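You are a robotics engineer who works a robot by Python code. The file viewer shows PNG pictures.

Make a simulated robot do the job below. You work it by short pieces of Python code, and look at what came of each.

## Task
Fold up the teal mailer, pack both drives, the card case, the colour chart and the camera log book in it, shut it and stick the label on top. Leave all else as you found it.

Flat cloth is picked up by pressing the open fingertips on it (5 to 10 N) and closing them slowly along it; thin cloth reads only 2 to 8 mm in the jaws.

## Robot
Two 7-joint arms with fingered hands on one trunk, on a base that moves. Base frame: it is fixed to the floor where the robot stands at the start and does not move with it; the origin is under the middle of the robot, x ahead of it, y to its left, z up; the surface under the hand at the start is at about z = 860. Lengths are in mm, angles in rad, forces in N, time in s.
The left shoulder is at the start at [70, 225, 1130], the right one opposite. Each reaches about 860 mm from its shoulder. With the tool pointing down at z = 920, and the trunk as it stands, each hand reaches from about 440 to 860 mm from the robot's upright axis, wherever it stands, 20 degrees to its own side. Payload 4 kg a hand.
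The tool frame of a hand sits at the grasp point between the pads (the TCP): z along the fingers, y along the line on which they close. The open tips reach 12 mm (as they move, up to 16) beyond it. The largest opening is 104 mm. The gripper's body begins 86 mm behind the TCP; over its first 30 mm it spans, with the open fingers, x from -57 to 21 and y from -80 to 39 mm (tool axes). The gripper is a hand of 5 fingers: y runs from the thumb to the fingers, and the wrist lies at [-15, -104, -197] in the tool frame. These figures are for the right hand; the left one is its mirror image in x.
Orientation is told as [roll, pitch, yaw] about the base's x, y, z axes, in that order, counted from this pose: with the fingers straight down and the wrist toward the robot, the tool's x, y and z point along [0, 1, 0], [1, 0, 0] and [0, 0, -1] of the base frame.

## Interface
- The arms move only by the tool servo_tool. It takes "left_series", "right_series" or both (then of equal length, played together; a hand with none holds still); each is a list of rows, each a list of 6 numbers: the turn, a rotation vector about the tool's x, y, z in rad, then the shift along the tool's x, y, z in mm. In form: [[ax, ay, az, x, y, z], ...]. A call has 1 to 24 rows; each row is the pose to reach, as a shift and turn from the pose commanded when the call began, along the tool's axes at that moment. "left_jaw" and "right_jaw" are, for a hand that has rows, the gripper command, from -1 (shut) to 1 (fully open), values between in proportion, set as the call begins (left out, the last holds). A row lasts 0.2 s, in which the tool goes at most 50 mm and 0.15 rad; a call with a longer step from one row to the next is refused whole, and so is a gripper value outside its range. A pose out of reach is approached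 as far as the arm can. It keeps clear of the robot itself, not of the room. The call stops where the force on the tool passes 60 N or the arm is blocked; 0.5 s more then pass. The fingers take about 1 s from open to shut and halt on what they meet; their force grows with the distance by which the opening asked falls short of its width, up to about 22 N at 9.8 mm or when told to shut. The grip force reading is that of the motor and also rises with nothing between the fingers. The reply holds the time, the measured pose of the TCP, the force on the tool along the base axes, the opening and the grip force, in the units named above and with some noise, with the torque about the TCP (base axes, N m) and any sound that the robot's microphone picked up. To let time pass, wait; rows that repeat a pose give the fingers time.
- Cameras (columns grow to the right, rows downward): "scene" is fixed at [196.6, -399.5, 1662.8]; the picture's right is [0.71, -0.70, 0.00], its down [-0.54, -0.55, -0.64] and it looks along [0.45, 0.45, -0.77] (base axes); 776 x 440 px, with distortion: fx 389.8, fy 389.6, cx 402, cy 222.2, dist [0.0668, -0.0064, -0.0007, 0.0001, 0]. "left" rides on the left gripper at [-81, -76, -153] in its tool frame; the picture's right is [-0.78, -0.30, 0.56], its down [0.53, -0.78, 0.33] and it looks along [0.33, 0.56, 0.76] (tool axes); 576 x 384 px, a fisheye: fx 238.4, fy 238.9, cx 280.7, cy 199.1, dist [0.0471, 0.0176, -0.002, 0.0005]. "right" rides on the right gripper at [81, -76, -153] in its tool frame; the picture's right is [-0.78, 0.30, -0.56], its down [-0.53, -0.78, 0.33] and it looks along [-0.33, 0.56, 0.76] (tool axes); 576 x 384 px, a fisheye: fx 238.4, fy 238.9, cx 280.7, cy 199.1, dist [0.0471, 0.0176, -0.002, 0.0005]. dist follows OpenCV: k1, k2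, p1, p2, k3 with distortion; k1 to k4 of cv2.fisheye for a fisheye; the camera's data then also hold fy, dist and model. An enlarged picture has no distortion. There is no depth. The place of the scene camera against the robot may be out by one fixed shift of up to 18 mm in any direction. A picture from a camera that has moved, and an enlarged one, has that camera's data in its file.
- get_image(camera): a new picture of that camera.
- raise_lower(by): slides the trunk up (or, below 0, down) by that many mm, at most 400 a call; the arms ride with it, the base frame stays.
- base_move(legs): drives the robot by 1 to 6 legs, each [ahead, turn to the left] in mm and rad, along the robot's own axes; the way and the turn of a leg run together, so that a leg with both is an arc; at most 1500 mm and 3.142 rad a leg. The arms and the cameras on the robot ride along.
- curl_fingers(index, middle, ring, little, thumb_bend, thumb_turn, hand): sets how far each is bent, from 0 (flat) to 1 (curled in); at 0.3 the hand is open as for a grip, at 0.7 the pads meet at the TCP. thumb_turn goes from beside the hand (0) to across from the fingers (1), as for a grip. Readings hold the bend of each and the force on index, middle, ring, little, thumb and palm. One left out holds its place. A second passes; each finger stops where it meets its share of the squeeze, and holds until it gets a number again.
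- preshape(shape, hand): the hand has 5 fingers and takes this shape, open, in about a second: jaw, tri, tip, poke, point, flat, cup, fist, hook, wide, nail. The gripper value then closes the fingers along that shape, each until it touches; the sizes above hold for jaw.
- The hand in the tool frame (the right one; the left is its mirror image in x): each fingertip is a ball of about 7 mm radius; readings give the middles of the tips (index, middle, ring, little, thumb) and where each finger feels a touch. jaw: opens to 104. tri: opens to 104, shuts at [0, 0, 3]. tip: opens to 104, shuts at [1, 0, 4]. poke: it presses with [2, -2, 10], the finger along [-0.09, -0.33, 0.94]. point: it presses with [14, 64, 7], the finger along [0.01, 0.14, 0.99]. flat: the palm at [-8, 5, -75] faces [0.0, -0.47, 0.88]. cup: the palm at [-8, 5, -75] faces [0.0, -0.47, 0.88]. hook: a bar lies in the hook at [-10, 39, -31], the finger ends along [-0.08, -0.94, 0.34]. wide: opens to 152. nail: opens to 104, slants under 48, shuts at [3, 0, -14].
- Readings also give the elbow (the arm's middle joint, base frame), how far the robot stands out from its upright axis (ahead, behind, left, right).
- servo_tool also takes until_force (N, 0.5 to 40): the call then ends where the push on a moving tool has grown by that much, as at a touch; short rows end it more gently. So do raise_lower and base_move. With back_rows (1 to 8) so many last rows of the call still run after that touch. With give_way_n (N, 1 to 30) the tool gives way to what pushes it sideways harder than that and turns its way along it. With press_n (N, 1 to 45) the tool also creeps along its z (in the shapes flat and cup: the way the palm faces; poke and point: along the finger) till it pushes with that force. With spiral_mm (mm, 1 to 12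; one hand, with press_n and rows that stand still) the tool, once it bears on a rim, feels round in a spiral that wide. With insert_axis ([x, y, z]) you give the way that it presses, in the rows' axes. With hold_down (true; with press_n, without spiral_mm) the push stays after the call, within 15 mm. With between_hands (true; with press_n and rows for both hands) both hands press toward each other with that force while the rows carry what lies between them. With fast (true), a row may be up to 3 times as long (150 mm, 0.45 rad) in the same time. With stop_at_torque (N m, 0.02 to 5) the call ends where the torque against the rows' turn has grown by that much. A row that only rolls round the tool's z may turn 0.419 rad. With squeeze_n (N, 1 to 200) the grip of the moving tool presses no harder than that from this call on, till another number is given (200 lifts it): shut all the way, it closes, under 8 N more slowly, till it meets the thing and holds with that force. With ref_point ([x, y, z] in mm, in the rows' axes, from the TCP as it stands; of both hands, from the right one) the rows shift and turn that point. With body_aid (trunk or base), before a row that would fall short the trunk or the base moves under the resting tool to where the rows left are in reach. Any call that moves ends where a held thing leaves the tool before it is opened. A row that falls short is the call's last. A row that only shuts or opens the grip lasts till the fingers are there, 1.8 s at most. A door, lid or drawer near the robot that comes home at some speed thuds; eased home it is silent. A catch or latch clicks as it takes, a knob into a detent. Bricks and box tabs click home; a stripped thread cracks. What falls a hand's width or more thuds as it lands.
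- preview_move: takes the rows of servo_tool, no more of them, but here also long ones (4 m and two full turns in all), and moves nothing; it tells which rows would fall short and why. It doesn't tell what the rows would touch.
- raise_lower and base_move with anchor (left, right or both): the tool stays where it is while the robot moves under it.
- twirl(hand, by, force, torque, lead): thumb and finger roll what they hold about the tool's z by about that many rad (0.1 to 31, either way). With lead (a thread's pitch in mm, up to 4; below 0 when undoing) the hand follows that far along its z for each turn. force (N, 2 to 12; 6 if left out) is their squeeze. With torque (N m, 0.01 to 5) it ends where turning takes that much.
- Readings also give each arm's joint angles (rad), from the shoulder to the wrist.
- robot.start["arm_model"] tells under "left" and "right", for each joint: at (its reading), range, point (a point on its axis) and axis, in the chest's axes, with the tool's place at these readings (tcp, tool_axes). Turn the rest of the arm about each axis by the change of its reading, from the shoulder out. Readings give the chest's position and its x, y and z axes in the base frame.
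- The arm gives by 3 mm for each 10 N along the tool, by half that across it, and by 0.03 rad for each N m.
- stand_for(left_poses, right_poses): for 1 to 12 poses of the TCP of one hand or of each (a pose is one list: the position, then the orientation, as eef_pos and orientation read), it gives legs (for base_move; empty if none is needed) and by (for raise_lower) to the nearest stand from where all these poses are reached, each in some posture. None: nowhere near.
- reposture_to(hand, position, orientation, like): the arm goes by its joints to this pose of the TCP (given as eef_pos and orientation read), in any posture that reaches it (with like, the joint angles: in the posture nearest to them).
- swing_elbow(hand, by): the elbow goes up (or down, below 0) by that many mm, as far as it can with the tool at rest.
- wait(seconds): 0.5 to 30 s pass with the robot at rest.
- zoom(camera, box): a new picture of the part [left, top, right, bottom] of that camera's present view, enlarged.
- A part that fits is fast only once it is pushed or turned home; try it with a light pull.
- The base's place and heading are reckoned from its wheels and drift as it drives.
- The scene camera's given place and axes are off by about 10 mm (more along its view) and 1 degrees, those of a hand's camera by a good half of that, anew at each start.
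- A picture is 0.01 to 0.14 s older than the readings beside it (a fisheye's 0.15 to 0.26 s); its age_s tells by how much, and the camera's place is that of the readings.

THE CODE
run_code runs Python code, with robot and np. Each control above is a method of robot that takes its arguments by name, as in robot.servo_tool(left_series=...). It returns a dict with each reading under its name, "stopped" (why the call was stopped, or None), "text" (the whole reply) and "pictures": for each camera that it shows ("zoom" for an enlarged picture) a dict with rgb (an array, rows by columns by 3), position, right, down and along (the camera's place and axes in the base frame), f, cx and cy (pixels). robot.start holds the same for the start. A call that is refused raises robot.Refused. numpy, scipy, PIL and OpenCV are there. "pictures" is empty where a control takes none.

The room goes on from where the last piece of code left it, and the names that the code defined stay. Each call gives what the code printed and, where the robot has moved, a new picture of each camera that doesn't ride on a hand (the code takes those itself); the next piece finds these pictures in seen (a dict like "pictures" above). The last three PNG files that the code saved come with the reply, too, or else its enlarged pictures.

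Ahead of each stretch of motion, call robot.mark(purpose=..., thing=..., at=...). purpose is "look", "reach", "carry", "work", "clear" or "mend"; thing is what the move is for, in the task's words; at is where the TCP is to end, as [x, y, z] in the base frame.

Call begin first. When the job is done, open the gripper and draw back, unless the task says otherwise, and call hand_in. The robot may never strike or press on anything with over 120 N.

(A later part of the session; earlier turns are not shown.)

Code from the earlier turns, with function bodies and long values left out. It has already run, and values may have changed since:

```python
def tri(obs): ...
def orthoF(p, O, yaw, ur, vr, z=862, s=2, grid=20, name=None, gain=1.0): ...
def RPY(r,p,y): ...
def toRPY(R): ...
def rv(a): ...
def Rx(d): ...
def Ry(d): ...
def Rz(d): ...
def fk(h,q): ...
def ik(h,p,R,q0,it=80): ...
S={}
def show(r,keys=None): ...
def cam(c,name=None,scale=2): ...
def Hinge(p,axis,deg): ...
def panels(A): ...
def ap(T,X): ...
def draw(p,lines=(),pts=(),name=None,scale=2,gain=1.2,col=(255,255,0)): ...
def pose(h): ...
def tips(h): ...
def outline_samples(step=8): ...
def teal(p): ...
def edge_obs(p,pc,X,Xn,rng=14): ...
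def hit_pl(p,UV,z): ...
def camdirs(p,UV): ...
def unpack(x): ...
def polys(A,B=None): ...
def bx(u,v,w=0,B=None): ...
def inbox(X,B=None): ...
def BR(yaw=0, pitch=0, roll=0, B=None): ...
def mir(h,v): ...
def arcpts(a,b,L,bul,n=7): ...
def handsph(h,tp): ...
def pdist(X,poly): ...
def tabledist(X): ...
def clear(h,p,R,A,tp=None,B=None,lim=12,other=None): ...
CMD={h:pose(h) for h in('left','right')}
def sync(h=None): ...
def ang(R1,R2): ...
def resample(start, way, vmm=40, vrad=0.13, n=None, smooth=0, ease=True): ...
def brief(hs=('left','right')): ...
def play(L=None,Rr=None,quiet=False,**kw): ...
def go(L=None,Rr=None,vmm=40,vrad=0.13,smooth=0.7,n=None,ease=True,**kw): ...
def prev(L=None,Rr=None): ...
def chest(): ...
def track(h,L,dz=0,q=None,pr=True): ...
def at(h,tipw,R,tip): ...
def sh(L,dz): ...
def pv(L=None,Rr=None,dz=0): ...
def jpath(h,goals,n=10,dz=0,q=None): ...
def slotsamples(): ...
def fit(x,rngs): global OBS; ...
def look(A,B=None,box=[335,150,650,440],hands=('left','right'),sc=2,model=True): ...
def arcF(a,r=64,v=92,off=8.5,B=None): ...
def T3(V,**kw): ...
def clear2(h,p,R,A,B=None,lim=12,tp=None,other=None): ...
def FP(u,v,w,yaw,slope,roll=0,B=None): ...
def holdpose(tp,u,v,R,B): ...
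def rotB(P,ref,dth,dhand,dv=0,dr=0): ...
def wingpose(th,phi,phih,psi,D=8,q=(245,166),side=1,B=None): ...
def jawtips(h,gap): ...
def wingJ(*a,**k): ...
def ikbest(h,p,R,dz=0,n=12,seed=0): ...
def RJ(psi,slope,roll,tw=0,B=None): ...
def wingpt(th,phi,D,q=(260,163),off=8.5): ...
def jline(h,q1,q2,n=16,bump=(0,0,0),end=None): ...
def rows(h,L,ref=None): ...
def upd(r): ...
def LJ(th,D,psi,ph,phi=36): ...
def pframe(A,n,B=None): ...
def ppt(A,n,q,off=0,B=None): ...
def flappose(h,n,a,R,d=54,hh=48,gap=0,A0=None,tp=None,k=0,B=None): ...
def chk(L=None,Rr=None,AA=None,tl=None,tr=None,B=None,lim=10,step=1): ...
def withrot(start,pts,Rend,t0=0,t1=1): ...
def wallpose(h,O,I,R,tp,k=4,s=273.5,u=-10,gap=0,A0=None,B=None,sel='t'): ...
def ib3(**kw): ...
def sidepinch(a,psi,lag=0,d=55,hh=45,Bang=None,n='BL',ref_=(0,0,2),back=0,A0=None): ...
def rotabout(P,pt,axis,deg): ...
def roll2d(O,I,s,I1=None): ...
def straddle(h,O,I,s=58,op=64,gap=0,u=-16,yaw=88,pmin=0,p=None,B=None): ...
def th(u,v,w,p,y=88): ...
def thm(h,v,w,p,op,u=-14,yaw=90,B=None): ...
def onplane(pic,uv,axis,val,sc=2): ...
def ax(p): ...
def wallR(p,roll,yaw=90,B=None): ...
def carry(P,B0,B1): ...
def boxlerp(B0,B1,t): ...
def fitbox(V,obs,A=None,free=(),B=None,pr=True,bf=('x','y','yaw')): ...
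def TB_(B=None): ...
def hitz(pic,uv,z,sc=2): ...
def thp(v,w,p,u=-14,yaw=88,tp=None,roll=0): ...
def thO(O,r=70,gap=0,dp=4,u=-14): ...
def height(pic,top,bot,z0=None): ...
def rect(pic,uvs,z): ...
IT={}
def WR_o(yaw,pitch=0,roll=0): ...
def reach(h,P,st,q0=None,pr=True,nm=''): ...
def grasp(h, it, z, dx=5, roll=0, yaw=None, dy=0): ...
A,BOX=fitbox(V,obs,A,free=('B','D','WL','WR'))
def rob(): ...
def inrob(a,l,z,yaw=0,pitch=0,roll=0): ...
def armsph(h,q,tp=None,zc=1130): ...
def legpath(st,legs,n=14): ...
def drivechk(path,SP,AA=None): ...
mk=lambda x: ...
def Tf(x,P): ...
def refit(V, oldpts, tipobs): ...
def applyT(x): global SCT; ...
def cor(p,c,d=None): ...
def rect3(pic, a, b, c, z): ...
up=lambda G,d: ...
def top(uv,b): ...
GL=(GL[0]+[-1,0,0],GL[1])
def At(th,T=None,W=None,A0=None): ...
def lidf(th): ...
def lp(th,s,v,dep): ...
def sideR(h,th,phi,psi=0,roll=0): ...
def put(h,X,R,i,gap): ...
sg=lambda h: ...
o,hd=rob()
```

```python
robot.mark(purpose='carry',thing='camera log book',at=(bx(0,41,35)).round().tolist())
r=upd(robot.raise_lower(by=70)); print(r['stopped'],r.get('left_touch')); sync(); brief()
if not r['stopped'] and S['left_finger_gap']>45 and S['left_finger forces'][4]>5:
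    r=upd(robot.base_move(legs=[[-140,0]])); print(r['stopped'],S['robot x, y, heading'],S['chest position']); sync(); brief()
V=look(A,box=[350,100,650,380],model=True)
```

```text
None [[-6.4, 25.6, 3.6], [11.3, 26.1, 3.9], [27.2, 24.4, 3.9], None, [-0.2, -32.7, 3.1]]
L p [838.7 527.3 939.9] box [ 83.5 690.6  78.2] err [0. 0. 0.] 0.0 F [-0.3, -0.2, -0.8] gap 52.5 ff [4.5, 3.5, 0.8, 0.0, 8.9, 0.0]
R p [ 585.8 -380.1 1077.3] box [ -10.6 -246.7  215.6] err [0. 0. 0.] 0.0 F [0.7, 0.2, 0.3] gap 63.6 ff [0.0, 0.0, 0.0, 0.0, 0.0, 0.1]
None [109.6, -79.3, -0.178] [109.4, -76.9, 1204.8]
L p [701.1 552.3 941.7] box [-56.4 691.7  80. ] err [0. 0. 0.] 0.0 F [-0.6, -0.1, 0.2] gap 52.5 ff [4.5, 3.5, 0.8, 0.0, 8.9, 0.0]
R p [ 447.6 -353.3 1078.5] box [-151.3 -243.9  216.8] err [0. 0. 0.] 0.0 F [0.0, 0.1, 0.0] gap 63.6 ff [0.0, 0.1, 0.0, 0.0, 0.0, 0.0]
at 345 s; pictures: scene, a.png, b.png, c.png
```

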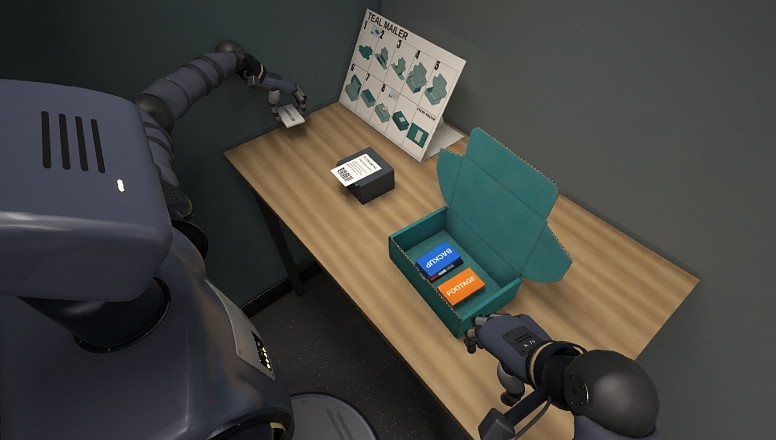

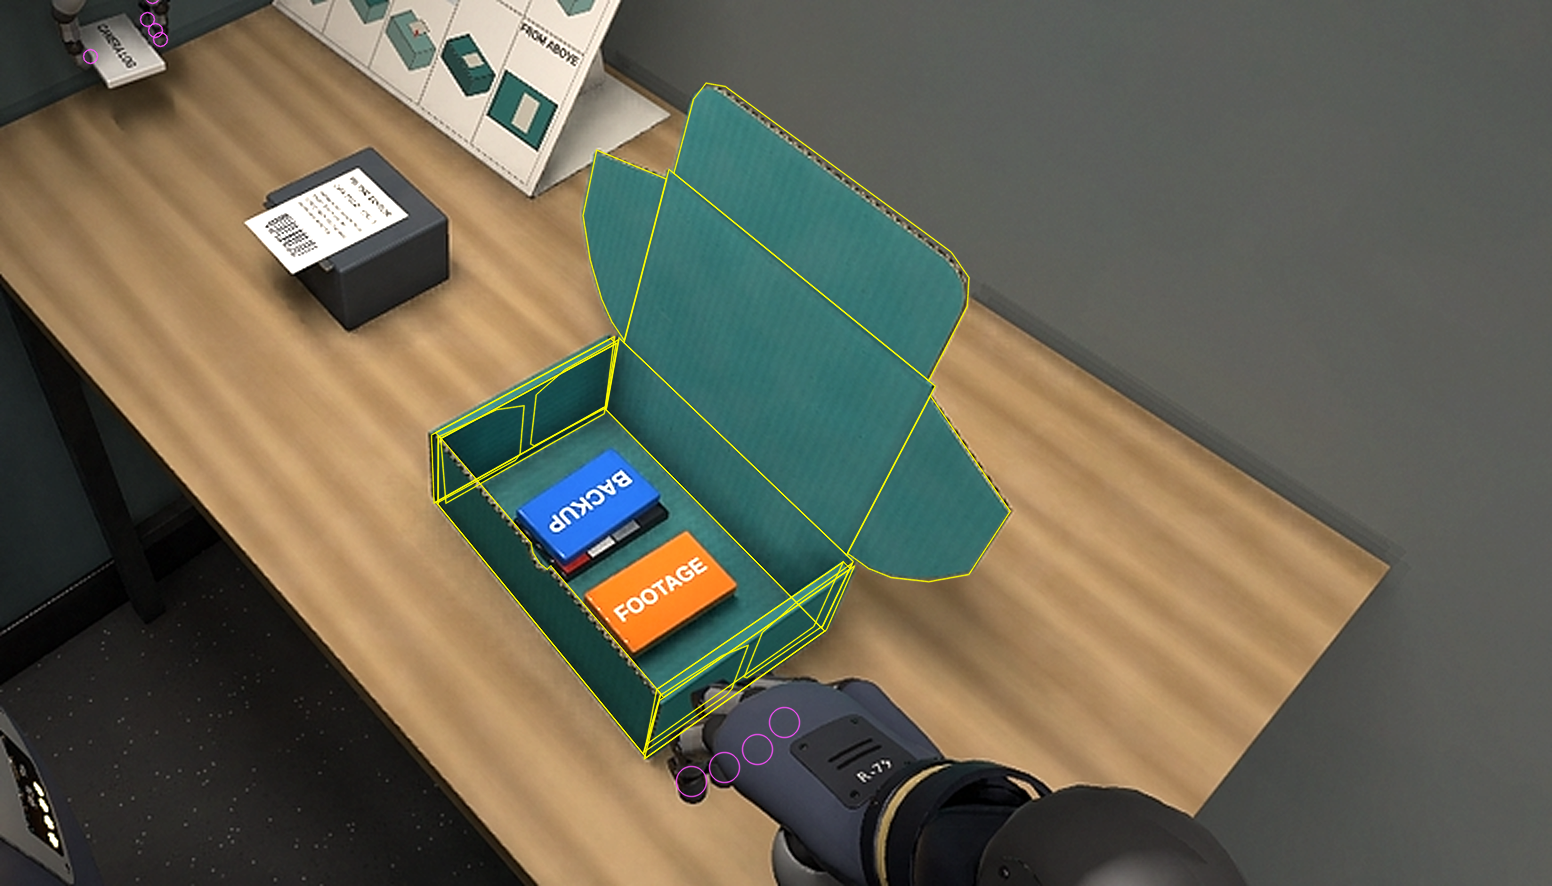

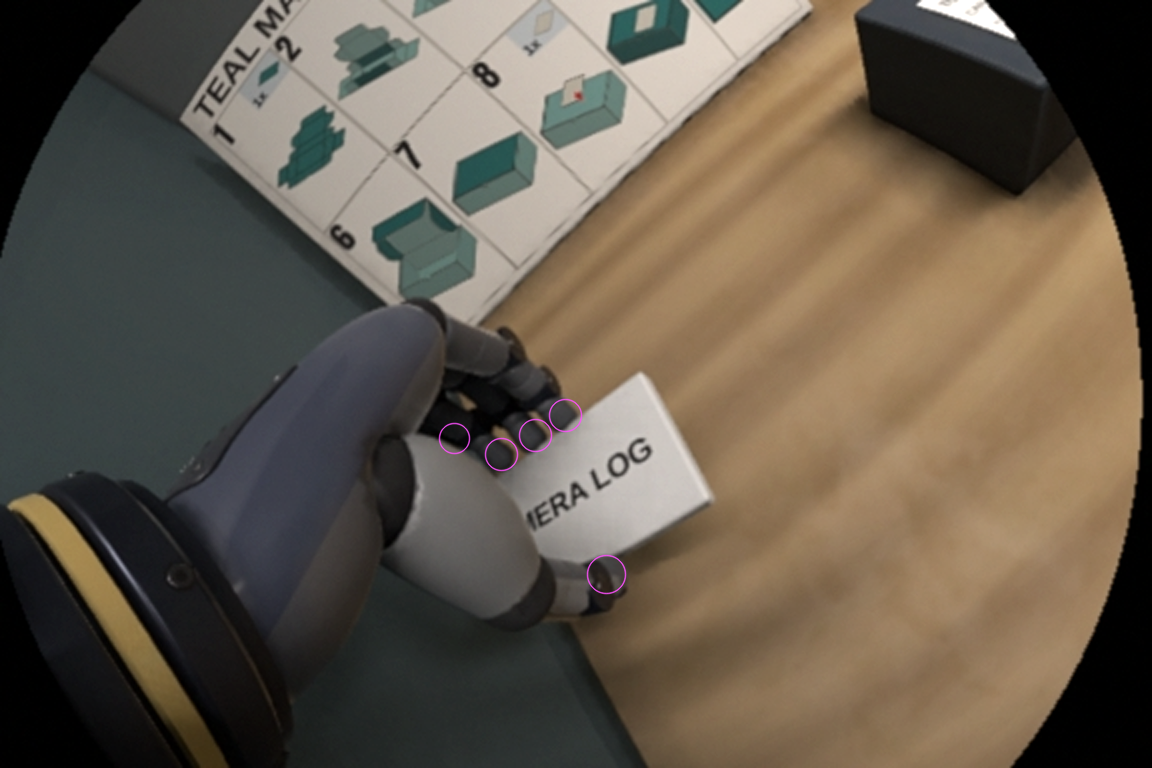

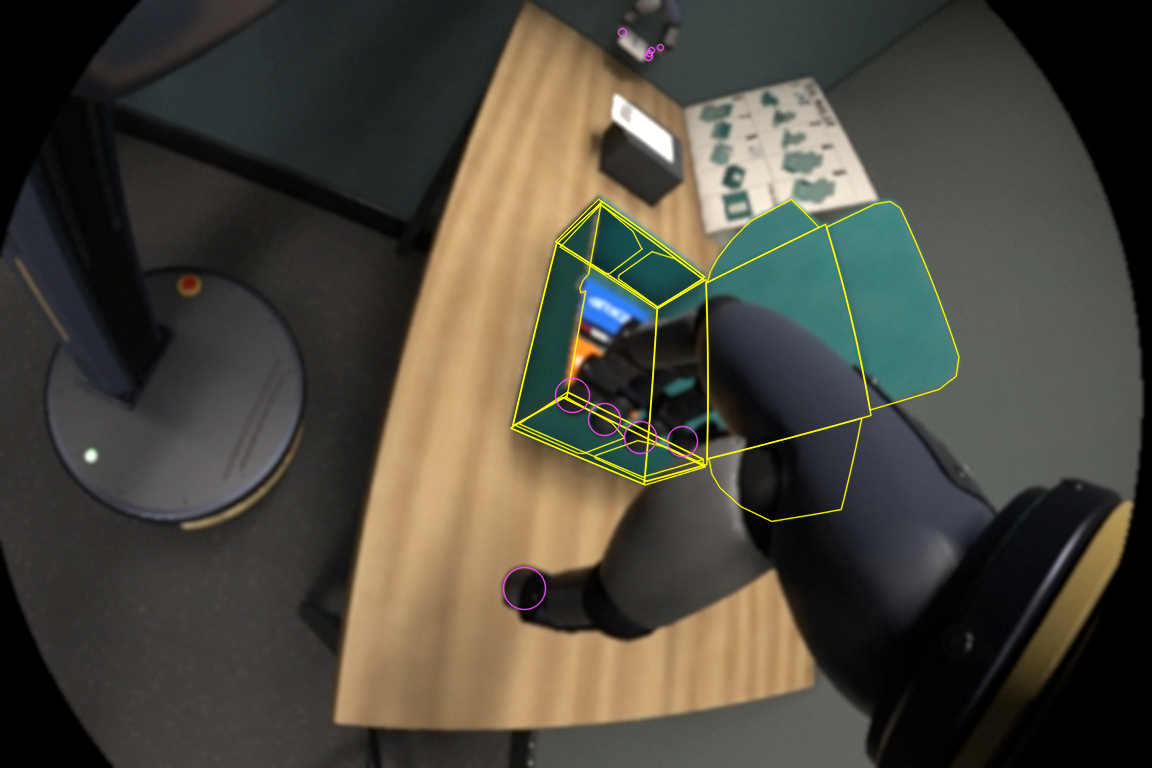

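```python
pL,RL=CMD['left']
TL_=(bx(-2,42,0)*[1,1,0]+[0,0,906],BR(-90))
way=[(np.array([695,400,1005.]),WR_o(-45)),(bx(-8,230,142),BR(-80)),(bx(-5,68,136),BR(-90)),(TL_[0]+[0,0,58],TL_[1]),TL_]
Lp=resample(CMD['left'],way,vmm=42,smooth=0.6); print(len(Lp))
chk(L=Lp,tl=jawtips('left',66),lim=14)
t=prev(Lp,None); print(t[:40]); q=track('left',Lp[::4]+[TL_])
if 'every row is in reach' in t:
    r=play(L=Lp); print(S['left_joint angles'],S['left_elbow'])
    if not r['stopped']: r=play(L=[(TL_[0]-[0,0,d],TL_[1]) for d in(4,8,11,13)],until_force=2.5)
    V=look(A,box=[350,100,650,380],model=False)
```

```text
19
every row is in reach
left fingertips at
  q [ 0.83  1.43 -0.87  0.88 -1.14  1.03  2.25] e 0 0.00 margin 0.75 elbow [ 124.  550. 1173.] wrist [ 370.  737. 1147.]
  q [ 0.95  1.47 -0.89  1.29 -1.15  1.2   2.22] e 0 0.00 margin 0.79 elbow [ 117.  552. 1187.] wrist [ 417.  632. 1200.]
  q [ 1.18  1.32 -1.1   1.57 -1.17  1.24  2.24] e 0 0.00 margin 0.76 elbow [ 165.  540. 1175.] wrist [ 471.  492. 1201.]
  q [ 1.41  1.02 -1.37  1.64 -1.16  1.21  2.26] e 0 0.00 margin 0.74 elbow [ 257.  496. 1178.] wrist [ 522.  334. 1199.]
  q [ 1.45  0.69 -1.52  1.6  -1.23  1.05  2.36] e 0 0.00 margin 0.64 elbow [ 335.  420. 1173.] wrist [ 542.  189. 1161.]
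  q [ 1.33  0.65 -1.53  1.55 -1.3   0.98  2.31] e 0 0.00 margin 0.69 elbow [ 336.  410. 1140.] wrist [ 543.  181. 1103.]
  >> left_touch: [[-5.8, 25.9, 4.1], [11.2, 25.5, 4.3], [26.8, 25.4, 6.2], -, [-0.2, -32.0, 2.8]] | left joints allow a turn about the tool's z of: [5.585, -0.524]
L p [645.4 -97.6 907.6] box [-0.1 41.8 45.9] err [ 1.8 -0.5  1.6] 0.008 F [0.0, 0.0, -0.9] gap 52.4 ff [4.5, 3.3, 0.4, 0.0, 8.1, 0.1]
[0.97, 0.564, -0.979, 1.559, -1.635, 1.302, 2.356] [489.8, 245.5, 1049.7]
  >> left_touch: [[-6.2, 26.0, 4.3], [10.8, 26.0, 4.1], [27.0, 25.0, 4.6], -, [0.5, -31.7, 3.6]] | left joints allow a turn about the tool's z of: [5.585, -0.524] | stopped in row 4 (left hand): the force on the tool changed by as much as was asked; the commanded pose now lies on the row's line, as far along as the tool got
STOPPED: stopped in row 4 (left hand): the force on the tool changed by as much as was asked; the commanded pose now lies on the row's line, as far along as the tool got
L p [645.5 -98.3 897.9] box [ 0.1 41.2 36.2] err [0. 0. 0.] 0.0 F [-0.7, 0.5, 1.3] gap 52.4 ff [4.0, 3.6, 2.8, 0.0, 8.8, 0.0]
at 351 s; pictures: scene, a.png, b.png, c.png
```

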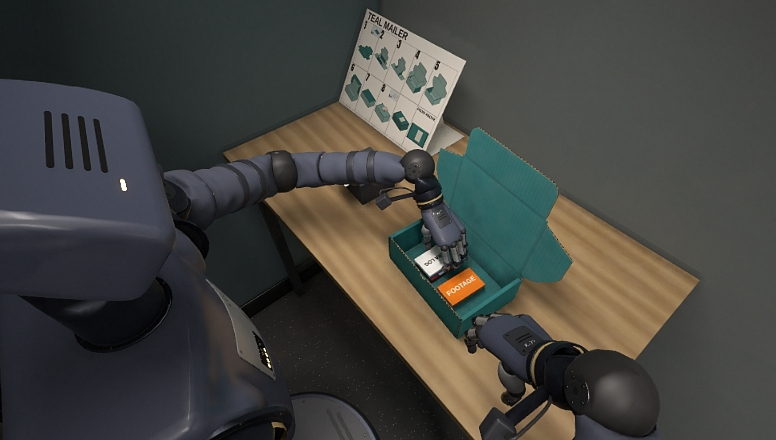

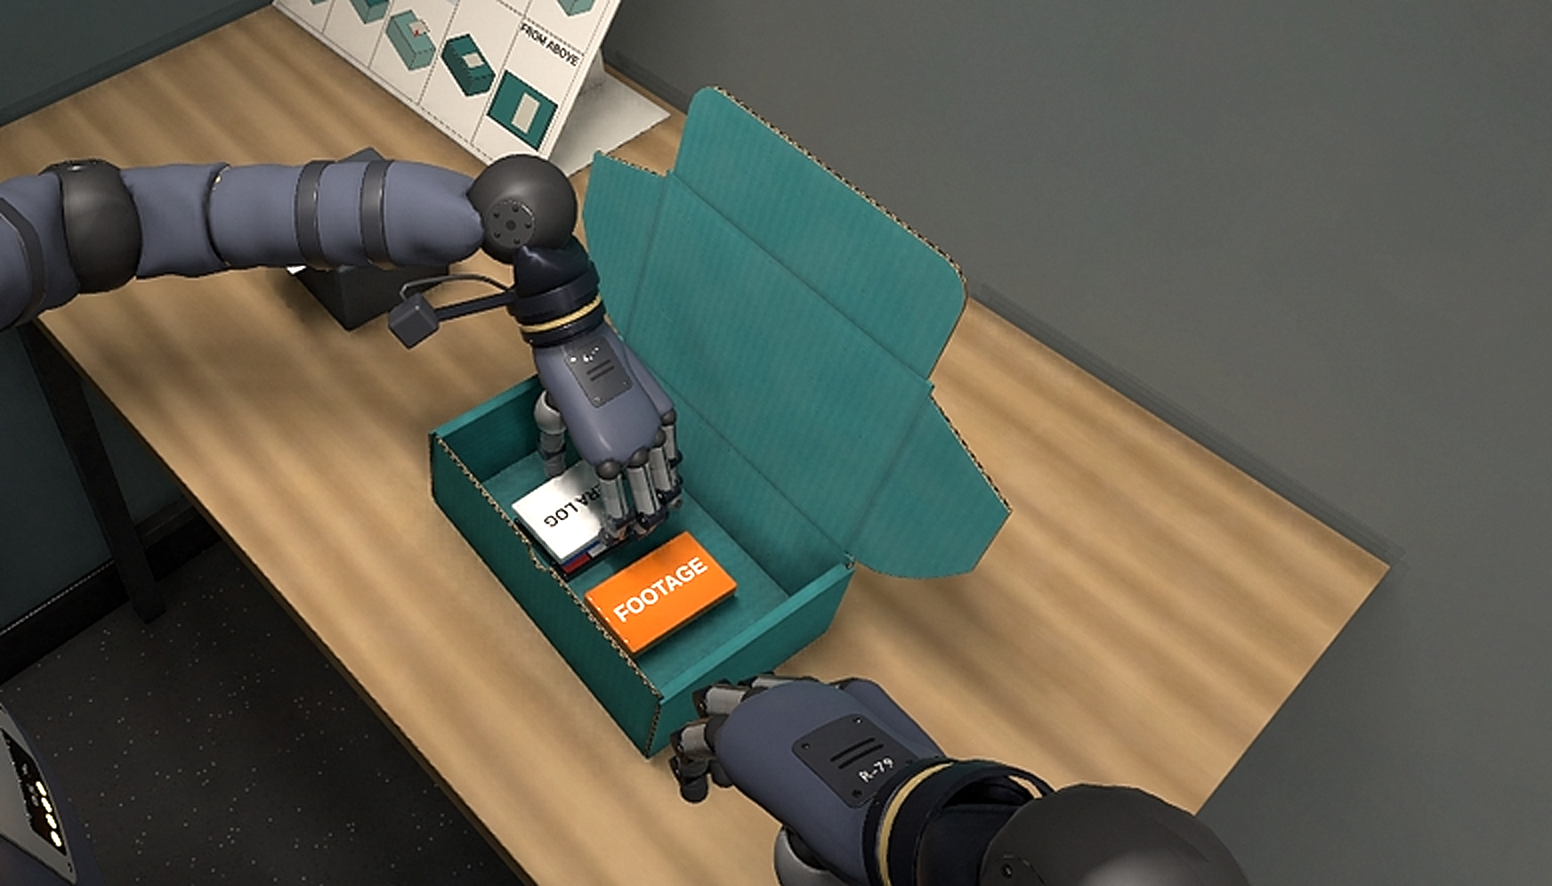

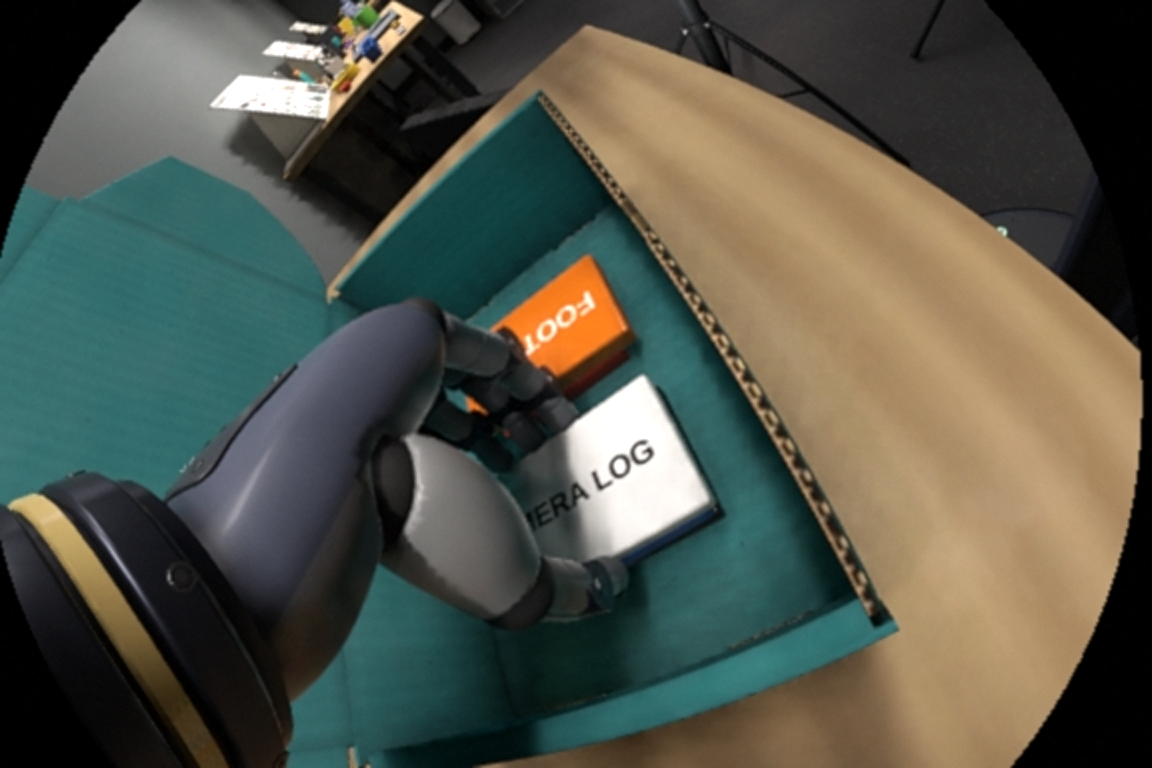

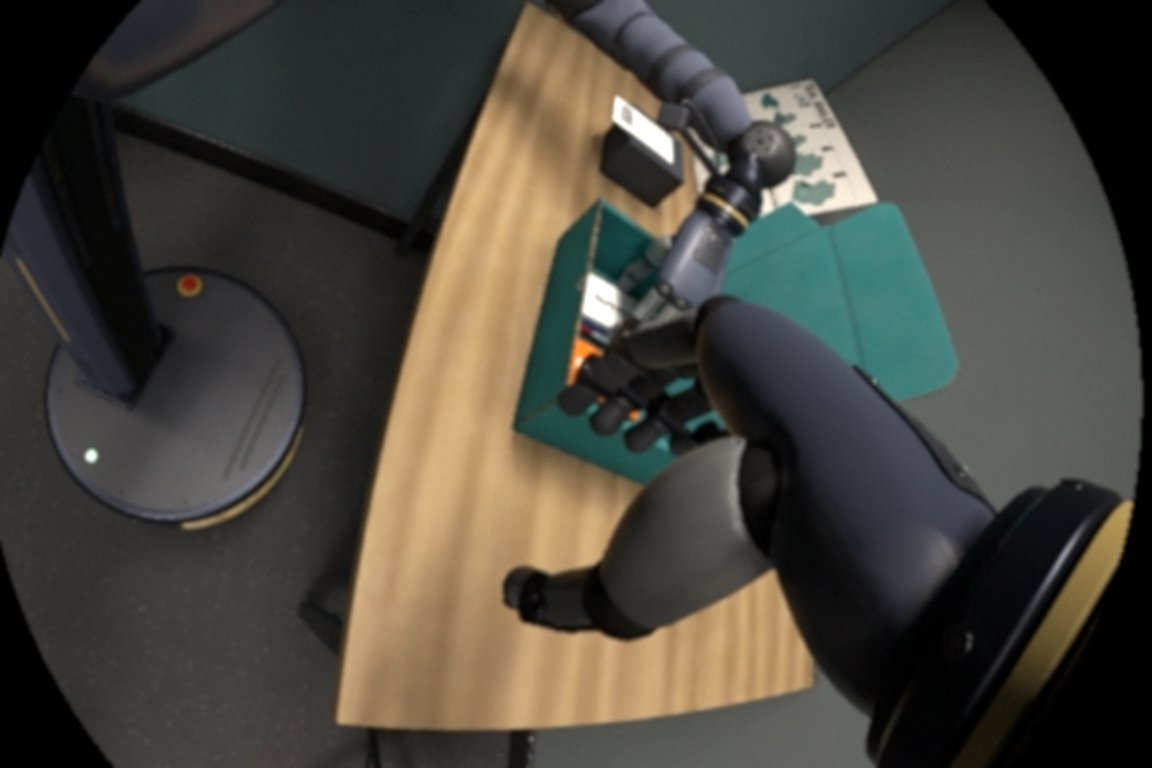

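```python
THS=90; VS=52
SUP=put('left',lp(THS,139,VS,8.5),sideR('left',THS,22,0,5),0,104)
RT=BR(15,0)
def tuckpose(T,r,th=THS,gapx=0):
    a=At(th,T); X,M=ppt(a,'T',(330+r,VS),-8.5-gapx); P=put('right',X,RT,0,104)
    tp=np.array(jawtips('right',104))[:3]@RT.T+P[0]; d=((tp-X)@M[:,2]).max()   # most leading finger
    return (P[0]-M[:,2]*max(d,0),RT)
Ts=np.linspace(0,102,13); rs=np.linspace(66,51,13)
TK=[tuckpose(T,r) for T,r in zip(Ts,rs)]
T0=tuckpose(0,66,97,8)
o104=jawtips('left',104); r104=jawtips('right',104)
chk(L=[SUP],Rr=TK,AA=[At(THS,T) for T in Ts],tl=o104,tr=r104,lim=14,step=2)
chk(Rr=[T0],AA=At(97,0),tr=r104,lim=14)
pL,RL=CMD['left']
lift=(pL+[-8,3,112],RL)
PRE=(SUP[0]-Rz(BOX['yaw'])@np.array([35,-10,0]),SUP[1])
Lp=resample(CMD['left'],[lift,PRE],vmm=40,smooth=0.7); print(len(Lp),inbox(PRE[0]))
chk(L=Lp,tl=jawtips('left',66),lim=14)
print(prev(Lp,None)); q=track('left',Lp[::2]+[PRE])
print(S['left_joint angles'])
```

```text
0 [('L', [20.0, 33.0, 222.0], {'D': ('iT', 0), 'T': ('iT', 14)}), ('R', [38.0, 30.0, 310.0], {'T': ('i7', -2)})]
2 [('L', [20.0, 33.0, 222.0], {'D': ('iT', 0), 'T': ('iT', 14)}), ('R', [20.0, 30.0, 308.0], {'T': ('iT', 0)})]
4 [('L', [20.0, 33.0, 222.0], {'D': ('iT', 0), 'T': ('iT', 14)}), ('R', [3.0, 30.0, 300.0], {'T': ('iT', 1)})]
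6 [('L', [20.0, 33.0, 222.0], {'D': ('iT', 0), 'T': ('iT', 14)}), ('R', [-10.0, 30.0, 288.0], {'T': ('iT', 0)})]
8 [('L', [20.0, 33.0, 222.0], {'D': ('iT', 0), 'T': ('iT', 14)}), ('R', [-18.0, 30.0, 274.0], {'T': ('iT', 0)})]
10 [('L', [20.0, 33.0, 222.0], {'D': ('iT', 0), 'T': ('i1', 9), 'hand': ('i5', 'iT', 34)}), ('R', [-22.0, 30.0, 259.0], {'T': ('mT', 1)})]
12 [('L', [20.0, 33.0, 222.0], {'D': ('iT', 0), 'T': ('i1', -9), 'hand': ('i5', 'iT', 26)}), ('R', [-21.0, 30.0, 245.0], {'T': ('mT', 1)})]
0 [('R', [73.0, 30.0, 307.0], {'T': ('i6', 3)})]
23 [-14.5   42.57 221.56]
every row is in reach
left fingertips at the last pose, as now bent (base frame): [[664.0, -92.0, 1085.0], [662.0, -92.0, 1068.0], [657.0, -89.0, 1051.0], [668.0, -74.0, 1035.0], [597.0, -105.0, 1085.0]]
  q [ 1.25  0.66 -1.38  1.57 -1.39  1.06  2.36] e 0 0.00 margin 0.64 elbow [ 330.  411. 1121.] wrist [ 540.  181. 1114.]
  q [ 1.49  0.7  -1.51  1.64 -1.21  1.05  2.42] e 0 0.00 margin 0.58 elbow [ 335.  422. 1184.] wrist [ 535.  185. 1185.]
  q [ 1.56  0.75 -1.57  1.65 -1.06  0.97  2.47] e 0 0.00 margin 0.54 elbow [ 324.  436. 1201.] wrist [ 534.  207. 1197.]
  q [ 1.57  0.82 -1.65  1.67 -0.88  0.82  2.5 ] e 0 0.00 margin 0.51 elbow [ 309.  453. 1204.] wrist [ 529.  236. 1181.]
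  q [ 1.62  0.89 -1.76  1.71 -0.65  0.65  2.48] e 0 0.00 margin 0.52 elbow [ 293.  468. 1211.] wrist [ 517.  259. 1162.]
  q [ 1.67  0.94 -1.9   1.77 -0.34  0.48  2.37] e 0 0.00 margin 0.63 elbow [ 279.  480. 1219.] wrist [ 499.  275. 1141.]
  q [ 1.68  0.99 -1.97  1.85  0.03  0.34  2.18] e 0 0.00 margin 0.60 elbow [ 265.  491. 1217.] wrist [ 476.  284. 1121.]
  q [ 1.56  1.06 -1.89  1.94  0.44  0.21  1.91] e 0 0.00 margin 0.58 elbow [ 249.  503. 1196.] wrist [ 448.  284. 1103.]
  q [ 1.14  1.11 -1.44  2.03  0.97  0.03  1.43] e 0 0.00 margin 0.48 elbow [ 221.  511. 1137.] wrist [ 419.  276. 1088.]
  q [ 0.37  0.84 -0.53  2.13  0.96 -0.37  1.31] e 0 0.00 margin 0.38 elbow [168. 464. 998.] wrist [ 389.  261. 1079.]
  q [ 0.15  0.49 -0.25  2.23  0.73 -0.64  1.41] e 0 0.00 margin 0.29 elbow [132. 377. 917.] wrist [ 361.  239. 1075.]
  q [ 0.08  0.31 -0.2   2.29  0.53 -0.76  1.56] e 0 0.00 margin 0.22 elbow [116. 323. 892.] wrist [ 342.  219. 1077.]
  q [ 0.08  0.31 -0.2   2.29  0.53 -0.76  1.56] e 0 0.00 margin 0.22 elbow [116. 323. 892.] wrist [ 342.  219. 1077.]
[0.953, 0.562, -0.984, 1.55, -1.644, 1.283, 2.339]
at 351 s; pictures: scene
```

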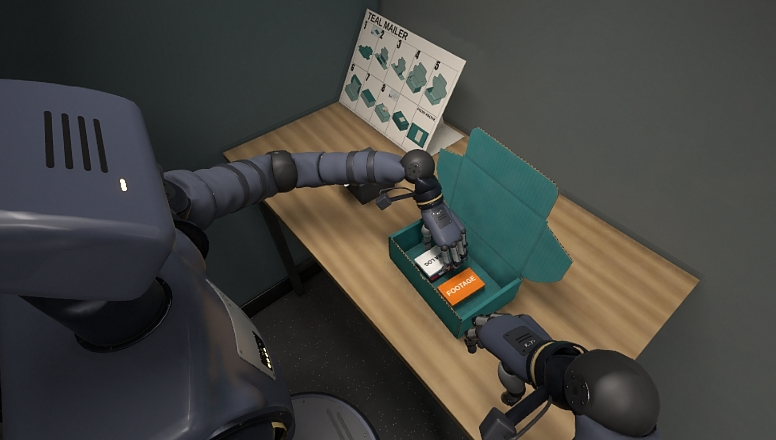

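```python
for VS_,s_,phi,psi,ro in((52,137,22,-15,0),(62,137,18,-12,0),(62,138,15,-15,3),(62,136,15,-12,3),(70,138,15,-10,3)):
    P=put('left',lp(THS,s_,VS_,8.5),sideR('left',THS,phi,psi,ro),0,104)
    print(VS_,s_,phi,psi,ro,clear2('left',*P,At(THS,103),lim=14,tp=o104),[round(float((np.array(t)@P[1].T+P[0]-lidf(THS)[0])@lidf(THS)[3]),1) for t in o104])
    reach('left',P,(109.6,-78,-10.2,75),q0=np.array([0.3,0.5,-0.3,2.1,0.6,-0.8,1.55]))
```

```text
52 137 22 -15 0 {'D': ('mT', 0), 'T': ('i1', 9)} [8.5, 8.1, 8.7, 18.6, 119.2]
 l q [ 0.1   0.22 -0.24  2.09  0.65 -0.43  1.48] e 0 0.00 m 0.43 elbow [281. 189. 886.] wrist [ 519.   51. 1030.]
62 137 18 -12 0 {'D': ('m7', 0), 'T': ('i2', 9)} [8.5, 8.2, 8.5, 17.2, 122.0]
 l q [ 0.14  0.37 -0.25  2.06  0.85 -0.41  1.38] e 0 0.00 m 0.45 elbow [298. 232. 901.] wrist [ 533.   77. 1032.]
62 138 15 -15 3 {'D': ('m7', 0), 'T': ('iT', 11)} [8.5, 9.1, 10.0, 18.6, 123.8]
 l q [ 0.16  0.44 -0.27  2.04  1.01 -0.37  1.38] e 0 0.00 m 0.47 elbow [308. 251. 911.] wrist [ 541.   86. 1032.]
62 136 15 -12 3 {'D': ('m7', 0), 'T': ('i3', 11)} [8.5, 9.1, 10.0, 18.6, 123.8]
 l q [ 0.17  0.44 -0.27  2.05  0.98 -0.41  1.38] e 0 0.00 m 0.46 elbow [310. 253. 912.] wrist [ 542.   88. 1038.]
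70 138 15 -10 3 {'D': ('m7', 0), 'T': ('i4', 8), 'WL': ('m5', 11)} [8.5, 9.1, 10.0, 18.6, 123.8]
 l q [ 0.17  0.47 -0.25  2.06  0.99 -0.44  1.37] e 0 0.00 m 0.45 elbow [313. 261. 916.] wrist [ 543.   97. 1045.]
at 351 s; pictures: none, as the robot has not moved
```

```python
VS=58
SUP=put('left',lp(THS,141,VS,8.5),sideR('left',THS,20,-11,2),0,104)
print(clear2('left',*SUP,At(THS,103),lim=14,tp=o104))
TK=[tuckpose(T,r) for T,r in zip(Ts,rs)]; T0=tuckpose(0,66,97,9)
PRE=(SUP[0]-Rz(BOX['yaw'])@np.array([8,0,0]),SUP[1])
mid=(bx(-25,60,190),resample((pL,RL),[PRE],n=10,ease=False,vrad=10,vmm=1000)[4][1])
Lp=resample(CMD['left'],[lift,mid,PRE],vmm=40,vrad=0.14,smooth=0.7); n=len(Lp); k=4
Rtop=(T0[0]+[0,0,42],RT)
Rp=resample(CMD['right'],[(bx(-60,-150,330),BR(45)),Rtop],vmm=40,smooth=1.0,n=n-k)
print(n,len(Rp),inbox(Lp[k-1][0]))
chk(L=Lp[:k],tl=jawtips('left',66),lim=14); chk(L=Lp[k:],Rr=Rp,tl=o104,tr=r104,lim=14)
t=prev(Lp,[CMD['right']]*k+Rp); print(t[:60]); q=track('right',Rp[::5]+[Rtop,T0,TK[-1]])
```

```text
{'D': ('iT', 0), 'T': ('i2', 2)}
22 18 [ -9.31  44.   148.07]
every row is in reach
left fingertips at the last pose, as n
  q [ 1.2   1.22 -0.85  2.18  1.94 -1.35 -0.41] e 0 0.00 margin 0.33 elbow [ 193. -530. 1169.] wrist [ 380. -310. 1283.]
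  q [ 1.59  0.96 -1.07  2.06  1.72 -1.38  0.19] e 0 0.00 margin 0.45 elbow [ 274. -485. 1218.] wrist [ 399. -236. 1357.]
  q [ 1.8   0.62 -1.26  1.82  1.51 -1.42  0.61] e 0 0.00 margin 0.59 elbow [ 340. -402. 1274.] wrist [ 437. -133. 1394.]
  q [ 1.87  0.23 -1.36  1.41  1.33 -1.46  0.85] e 0 0.00 margin 0.55 elbow [ 380. -282. 1304.] wrist [ 490.   -9. 1404.]
  q [ 1.88  0.1  -1.37  1.24  1.29 -1.48  0.87] e 0 0.00 margin 0.50 elbow [ 384. -238. 1307.] wrist [ 507.   28. 1407.]
  q [ 1.8   0.13 -1.39  1.32  1.23 -1.44  0.93] e 0 0.00 margin 0.53 elbow [ 390. -247. 1283.] wrist [ 507.   28. 1365.]
  q [ 1.79  0.23 -1.5   1.77  1.19 -1.46  1.3 ] e 0 0.00 margin 0.55 elbow [ 387. -281. 1277.] wrist [ 411.   28. 1304.]
at 351 s; pictures: scene
```

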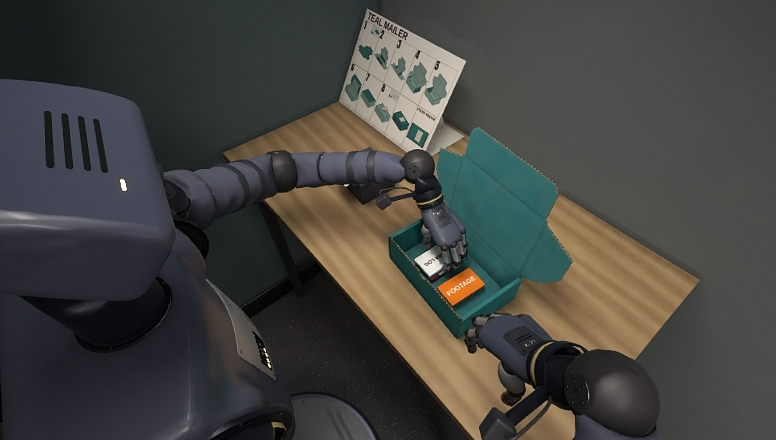

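```python
SUP=put('left',lp(THS,139,VS,8.5),sideR('left',THS,20,-11,2),0,104)
PRE=(SUP[0]-Rz(BOX['yaw'])@np.array([4,0,0]),SUP[1])
Lp=resample(CMD['left'],[lift,mid,PRE],vmm=40,vrad=0.14,smooth=0.7,n=22)
robot.mark(purpose='clear',thing='camera log book',at=lift[0].round().tolist())
r=play(L=[(pL+[0,0,0.5],RL)],left_jaw=0.27)
r=play(L=Lp[:k],quiet=True)
robot.mark(purpose='reach',thing='tuck flap of the mailer lid',at=Rtop[0].round().tolist())
r=play(L=Lp[k:],Rr=Rp,left_jaw=1,right_jaw=1)
print(S['left_joint angles'],S['left_elbow'],S['right_elbow'])
V=look(A,box=[350,100,650,380],model=True)
```

```text
>> left joints allow a turn about the tool's z of: [5.585, -0.524]
L p [645.3 -98.3 897.6] box [-0.1 41.1 35.9] err [-0.2  0.  -0.8] 0.01 F [0.5, 0.2, -0.3] gap 67.7 ff [0.0, 0.0, 0.0, 0.0, 0.1, 0.0]
  >> left joints allow a turn about the tool's z of: [5.585, -0.349]
  >> left joints allow a turn about the tool's z of: [6.283, -2.967] | right joints allow a turn about the tool's z of: [1.047, -1.396]
L p [ 661.5 -101.  1081.9] box [ 16.3  41.2 220.2] err [ 0.5  1.  -1.7] 0.011 F [0.2, -0.2, -0.3] gap 98.7 ff [0.1, 0.0, 0.0, 0.1, 0.1, 0.0]
R p [ 720.3 -117.6 1208.5] box [ 77.1  34.9 346.8] err [ 2.6 -1.4 -1.7] 0.001 F [0.3, -0.9, 0.3] gap 96.3 ff [0.0, 0.1, 0.0, 0.0, 0.0, 0.0]
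[0.398, 0.785, -0.712, 2.122, -0.286, -0.365, 2.868] [370.8, 330.8, 985.5] [455.5, -373.3, 1275.1]
at 363 s; pictures: scene, a.png, b.png, c.png
```

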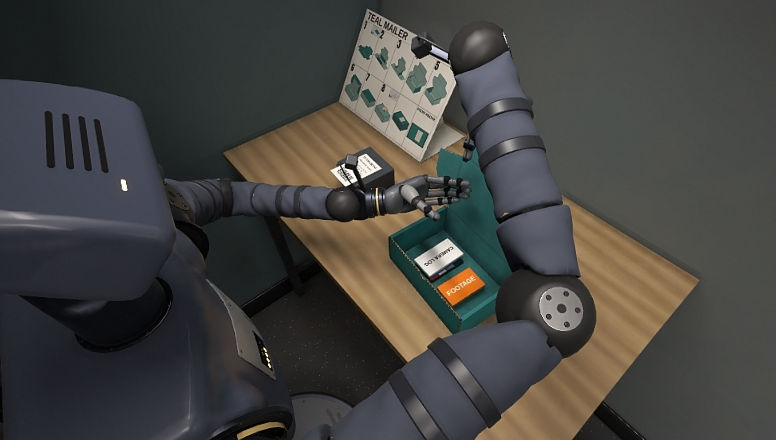

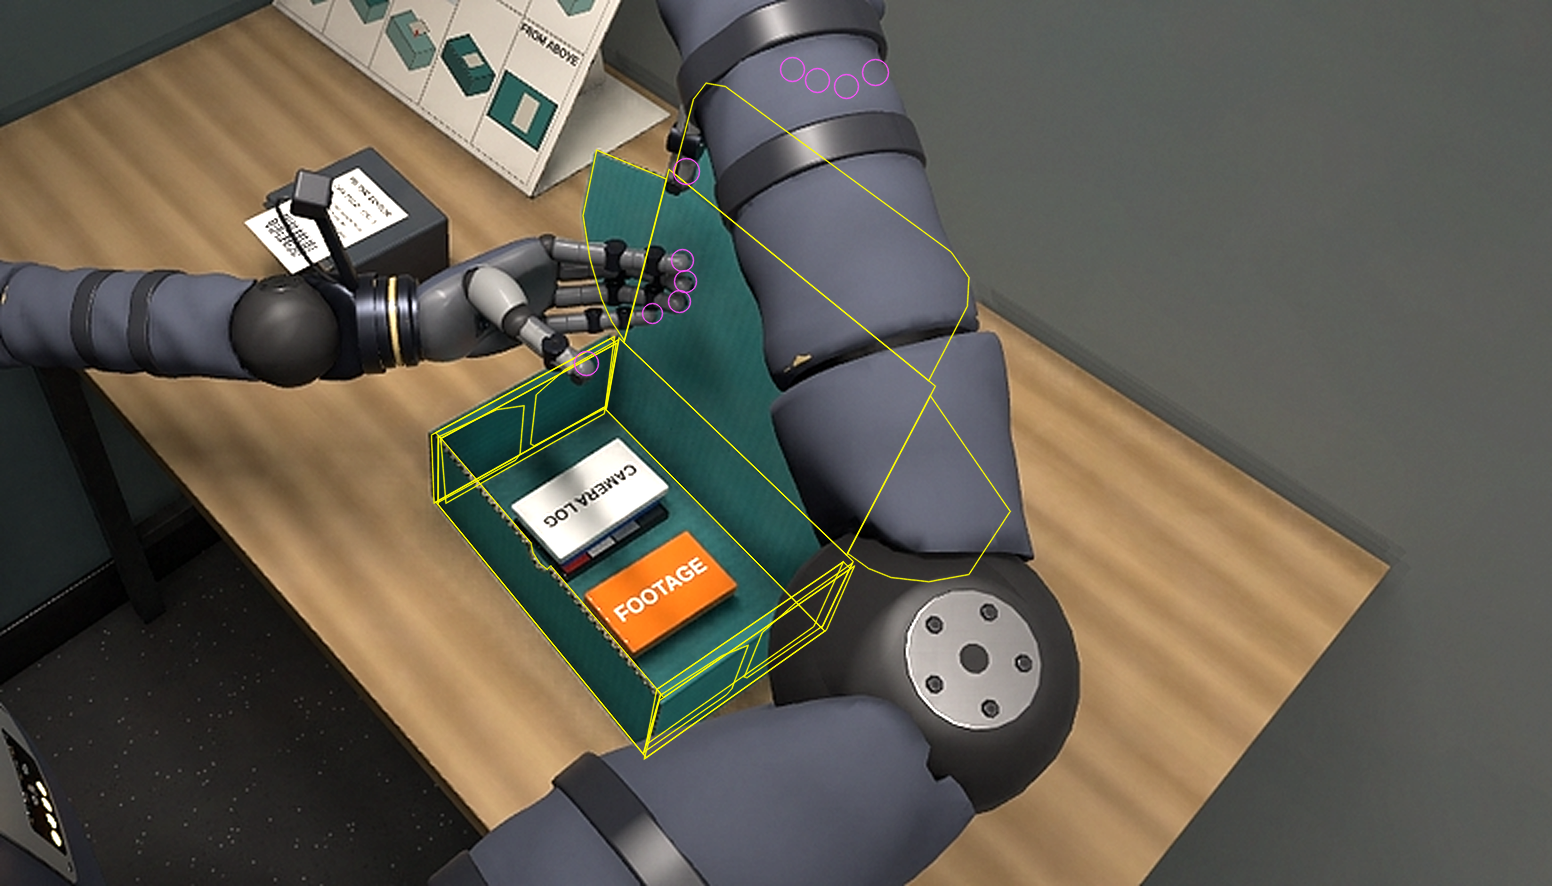

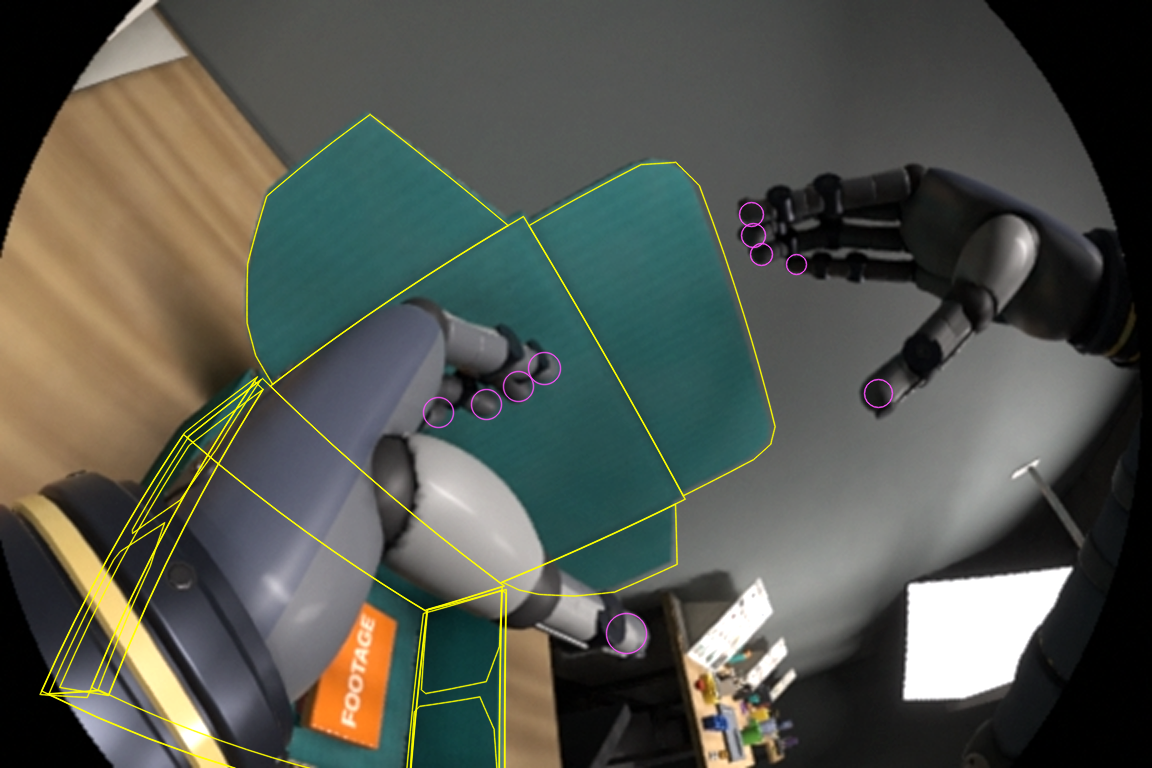

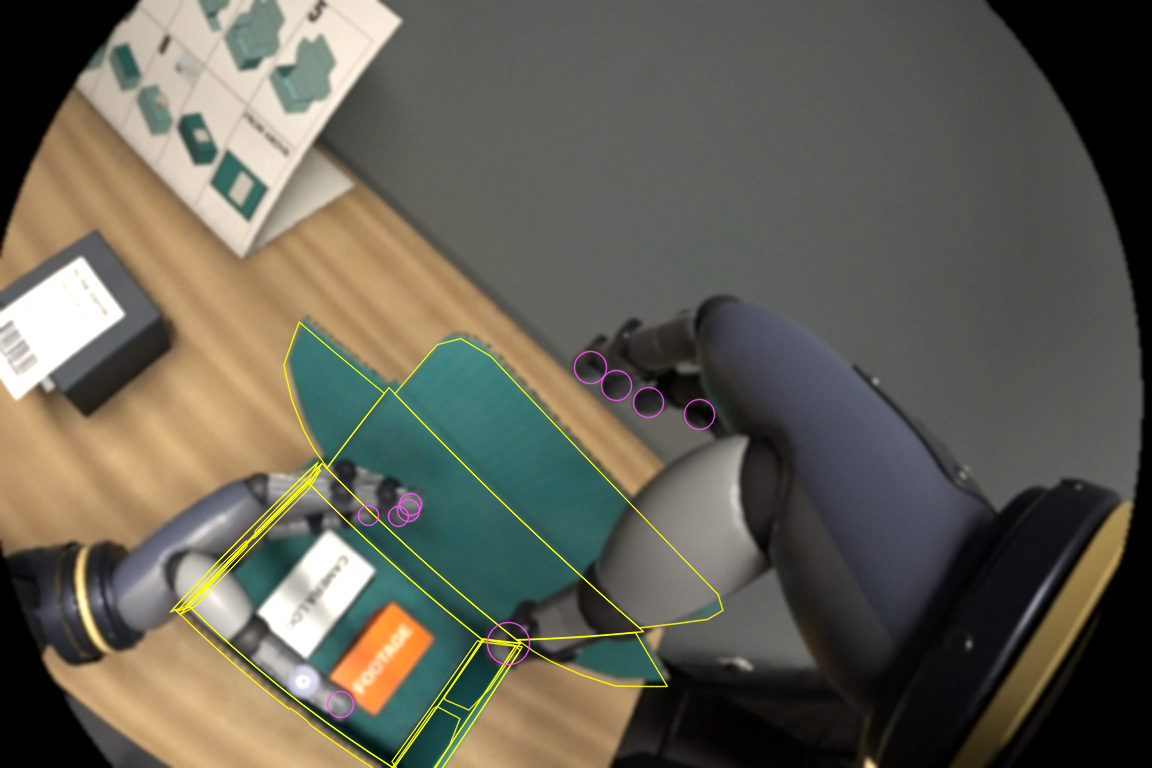

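```python
o104=[np.array(t) for t in S['left_fingertips']]; r104=[np.array(t) for t in S['right_fingertips']]
Rs=SUP[1]; SUP=(lp(THS,139,VS,8.5)-Rs@o104[0],Rs)
def tuckpose(T,r,th=THS,gapx=0):
    a=At(th,T); X,M=ppt(a,'T',(330+r,VS),-8.5-gapx); P=(X-RT@r104[0],RT)
    tp=np.array(r104)[:3]@RT.T+P[0]; d=((tp-X)@M[:,2]).max()
    return (P[0]-M[:,2]*max(d,0),RT)
T0=tuckpose(0,66,97,8)
robot.mark(purpose='work',thing='tuck flap of the mailer lid',at=tuckpose(102,51)[0].round().tolist())
Rp=[(T0[0]+[0,0,20],RT),T0,tuckpose(0,66,95),tuckpose(2,65.5,92)]+[tuckpose(T,66-15*T/102) for T in(8,20,32,44,54)]
r=play(L=[SUP],Rr=Rp)
V=look(At(THS,54),box=[350,100,650,380],model=True)
```

```text
>> left_touch: [[-8.4, 62.5, 8.4], -, -, -, -] | right_touch: [[6.9, 58.0, 4.7], -, -, -, -] | left joints allow a turn about the tool's z of: [6.283, -2.967] | right joints allow a turn about the tool's z of: [1.571, -2.443]
L p [ 665.  -102.9 1082.3] box [ 20.1  40.  220.6] err [-1.4  0.2 -1.6] 0.017 F [-5.2, 0.4, -1.9] gap 97.9 ff [5.5, 0.1, 0.1, 0.0, 0.0, 0.1]
R p [ 636.2 -102.1 1149.8] box [ -8.4  35.8 288.1] err [ 1.7 -1.2  2.3] 0.015 F [3.5, 0.0, 4.3] gap 98.3 ff [5.1, 0.4, 0.1, 0.0, 0.1, 0.1]
at 370 s; pictures: scene, a.png, b.png, c.png
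```

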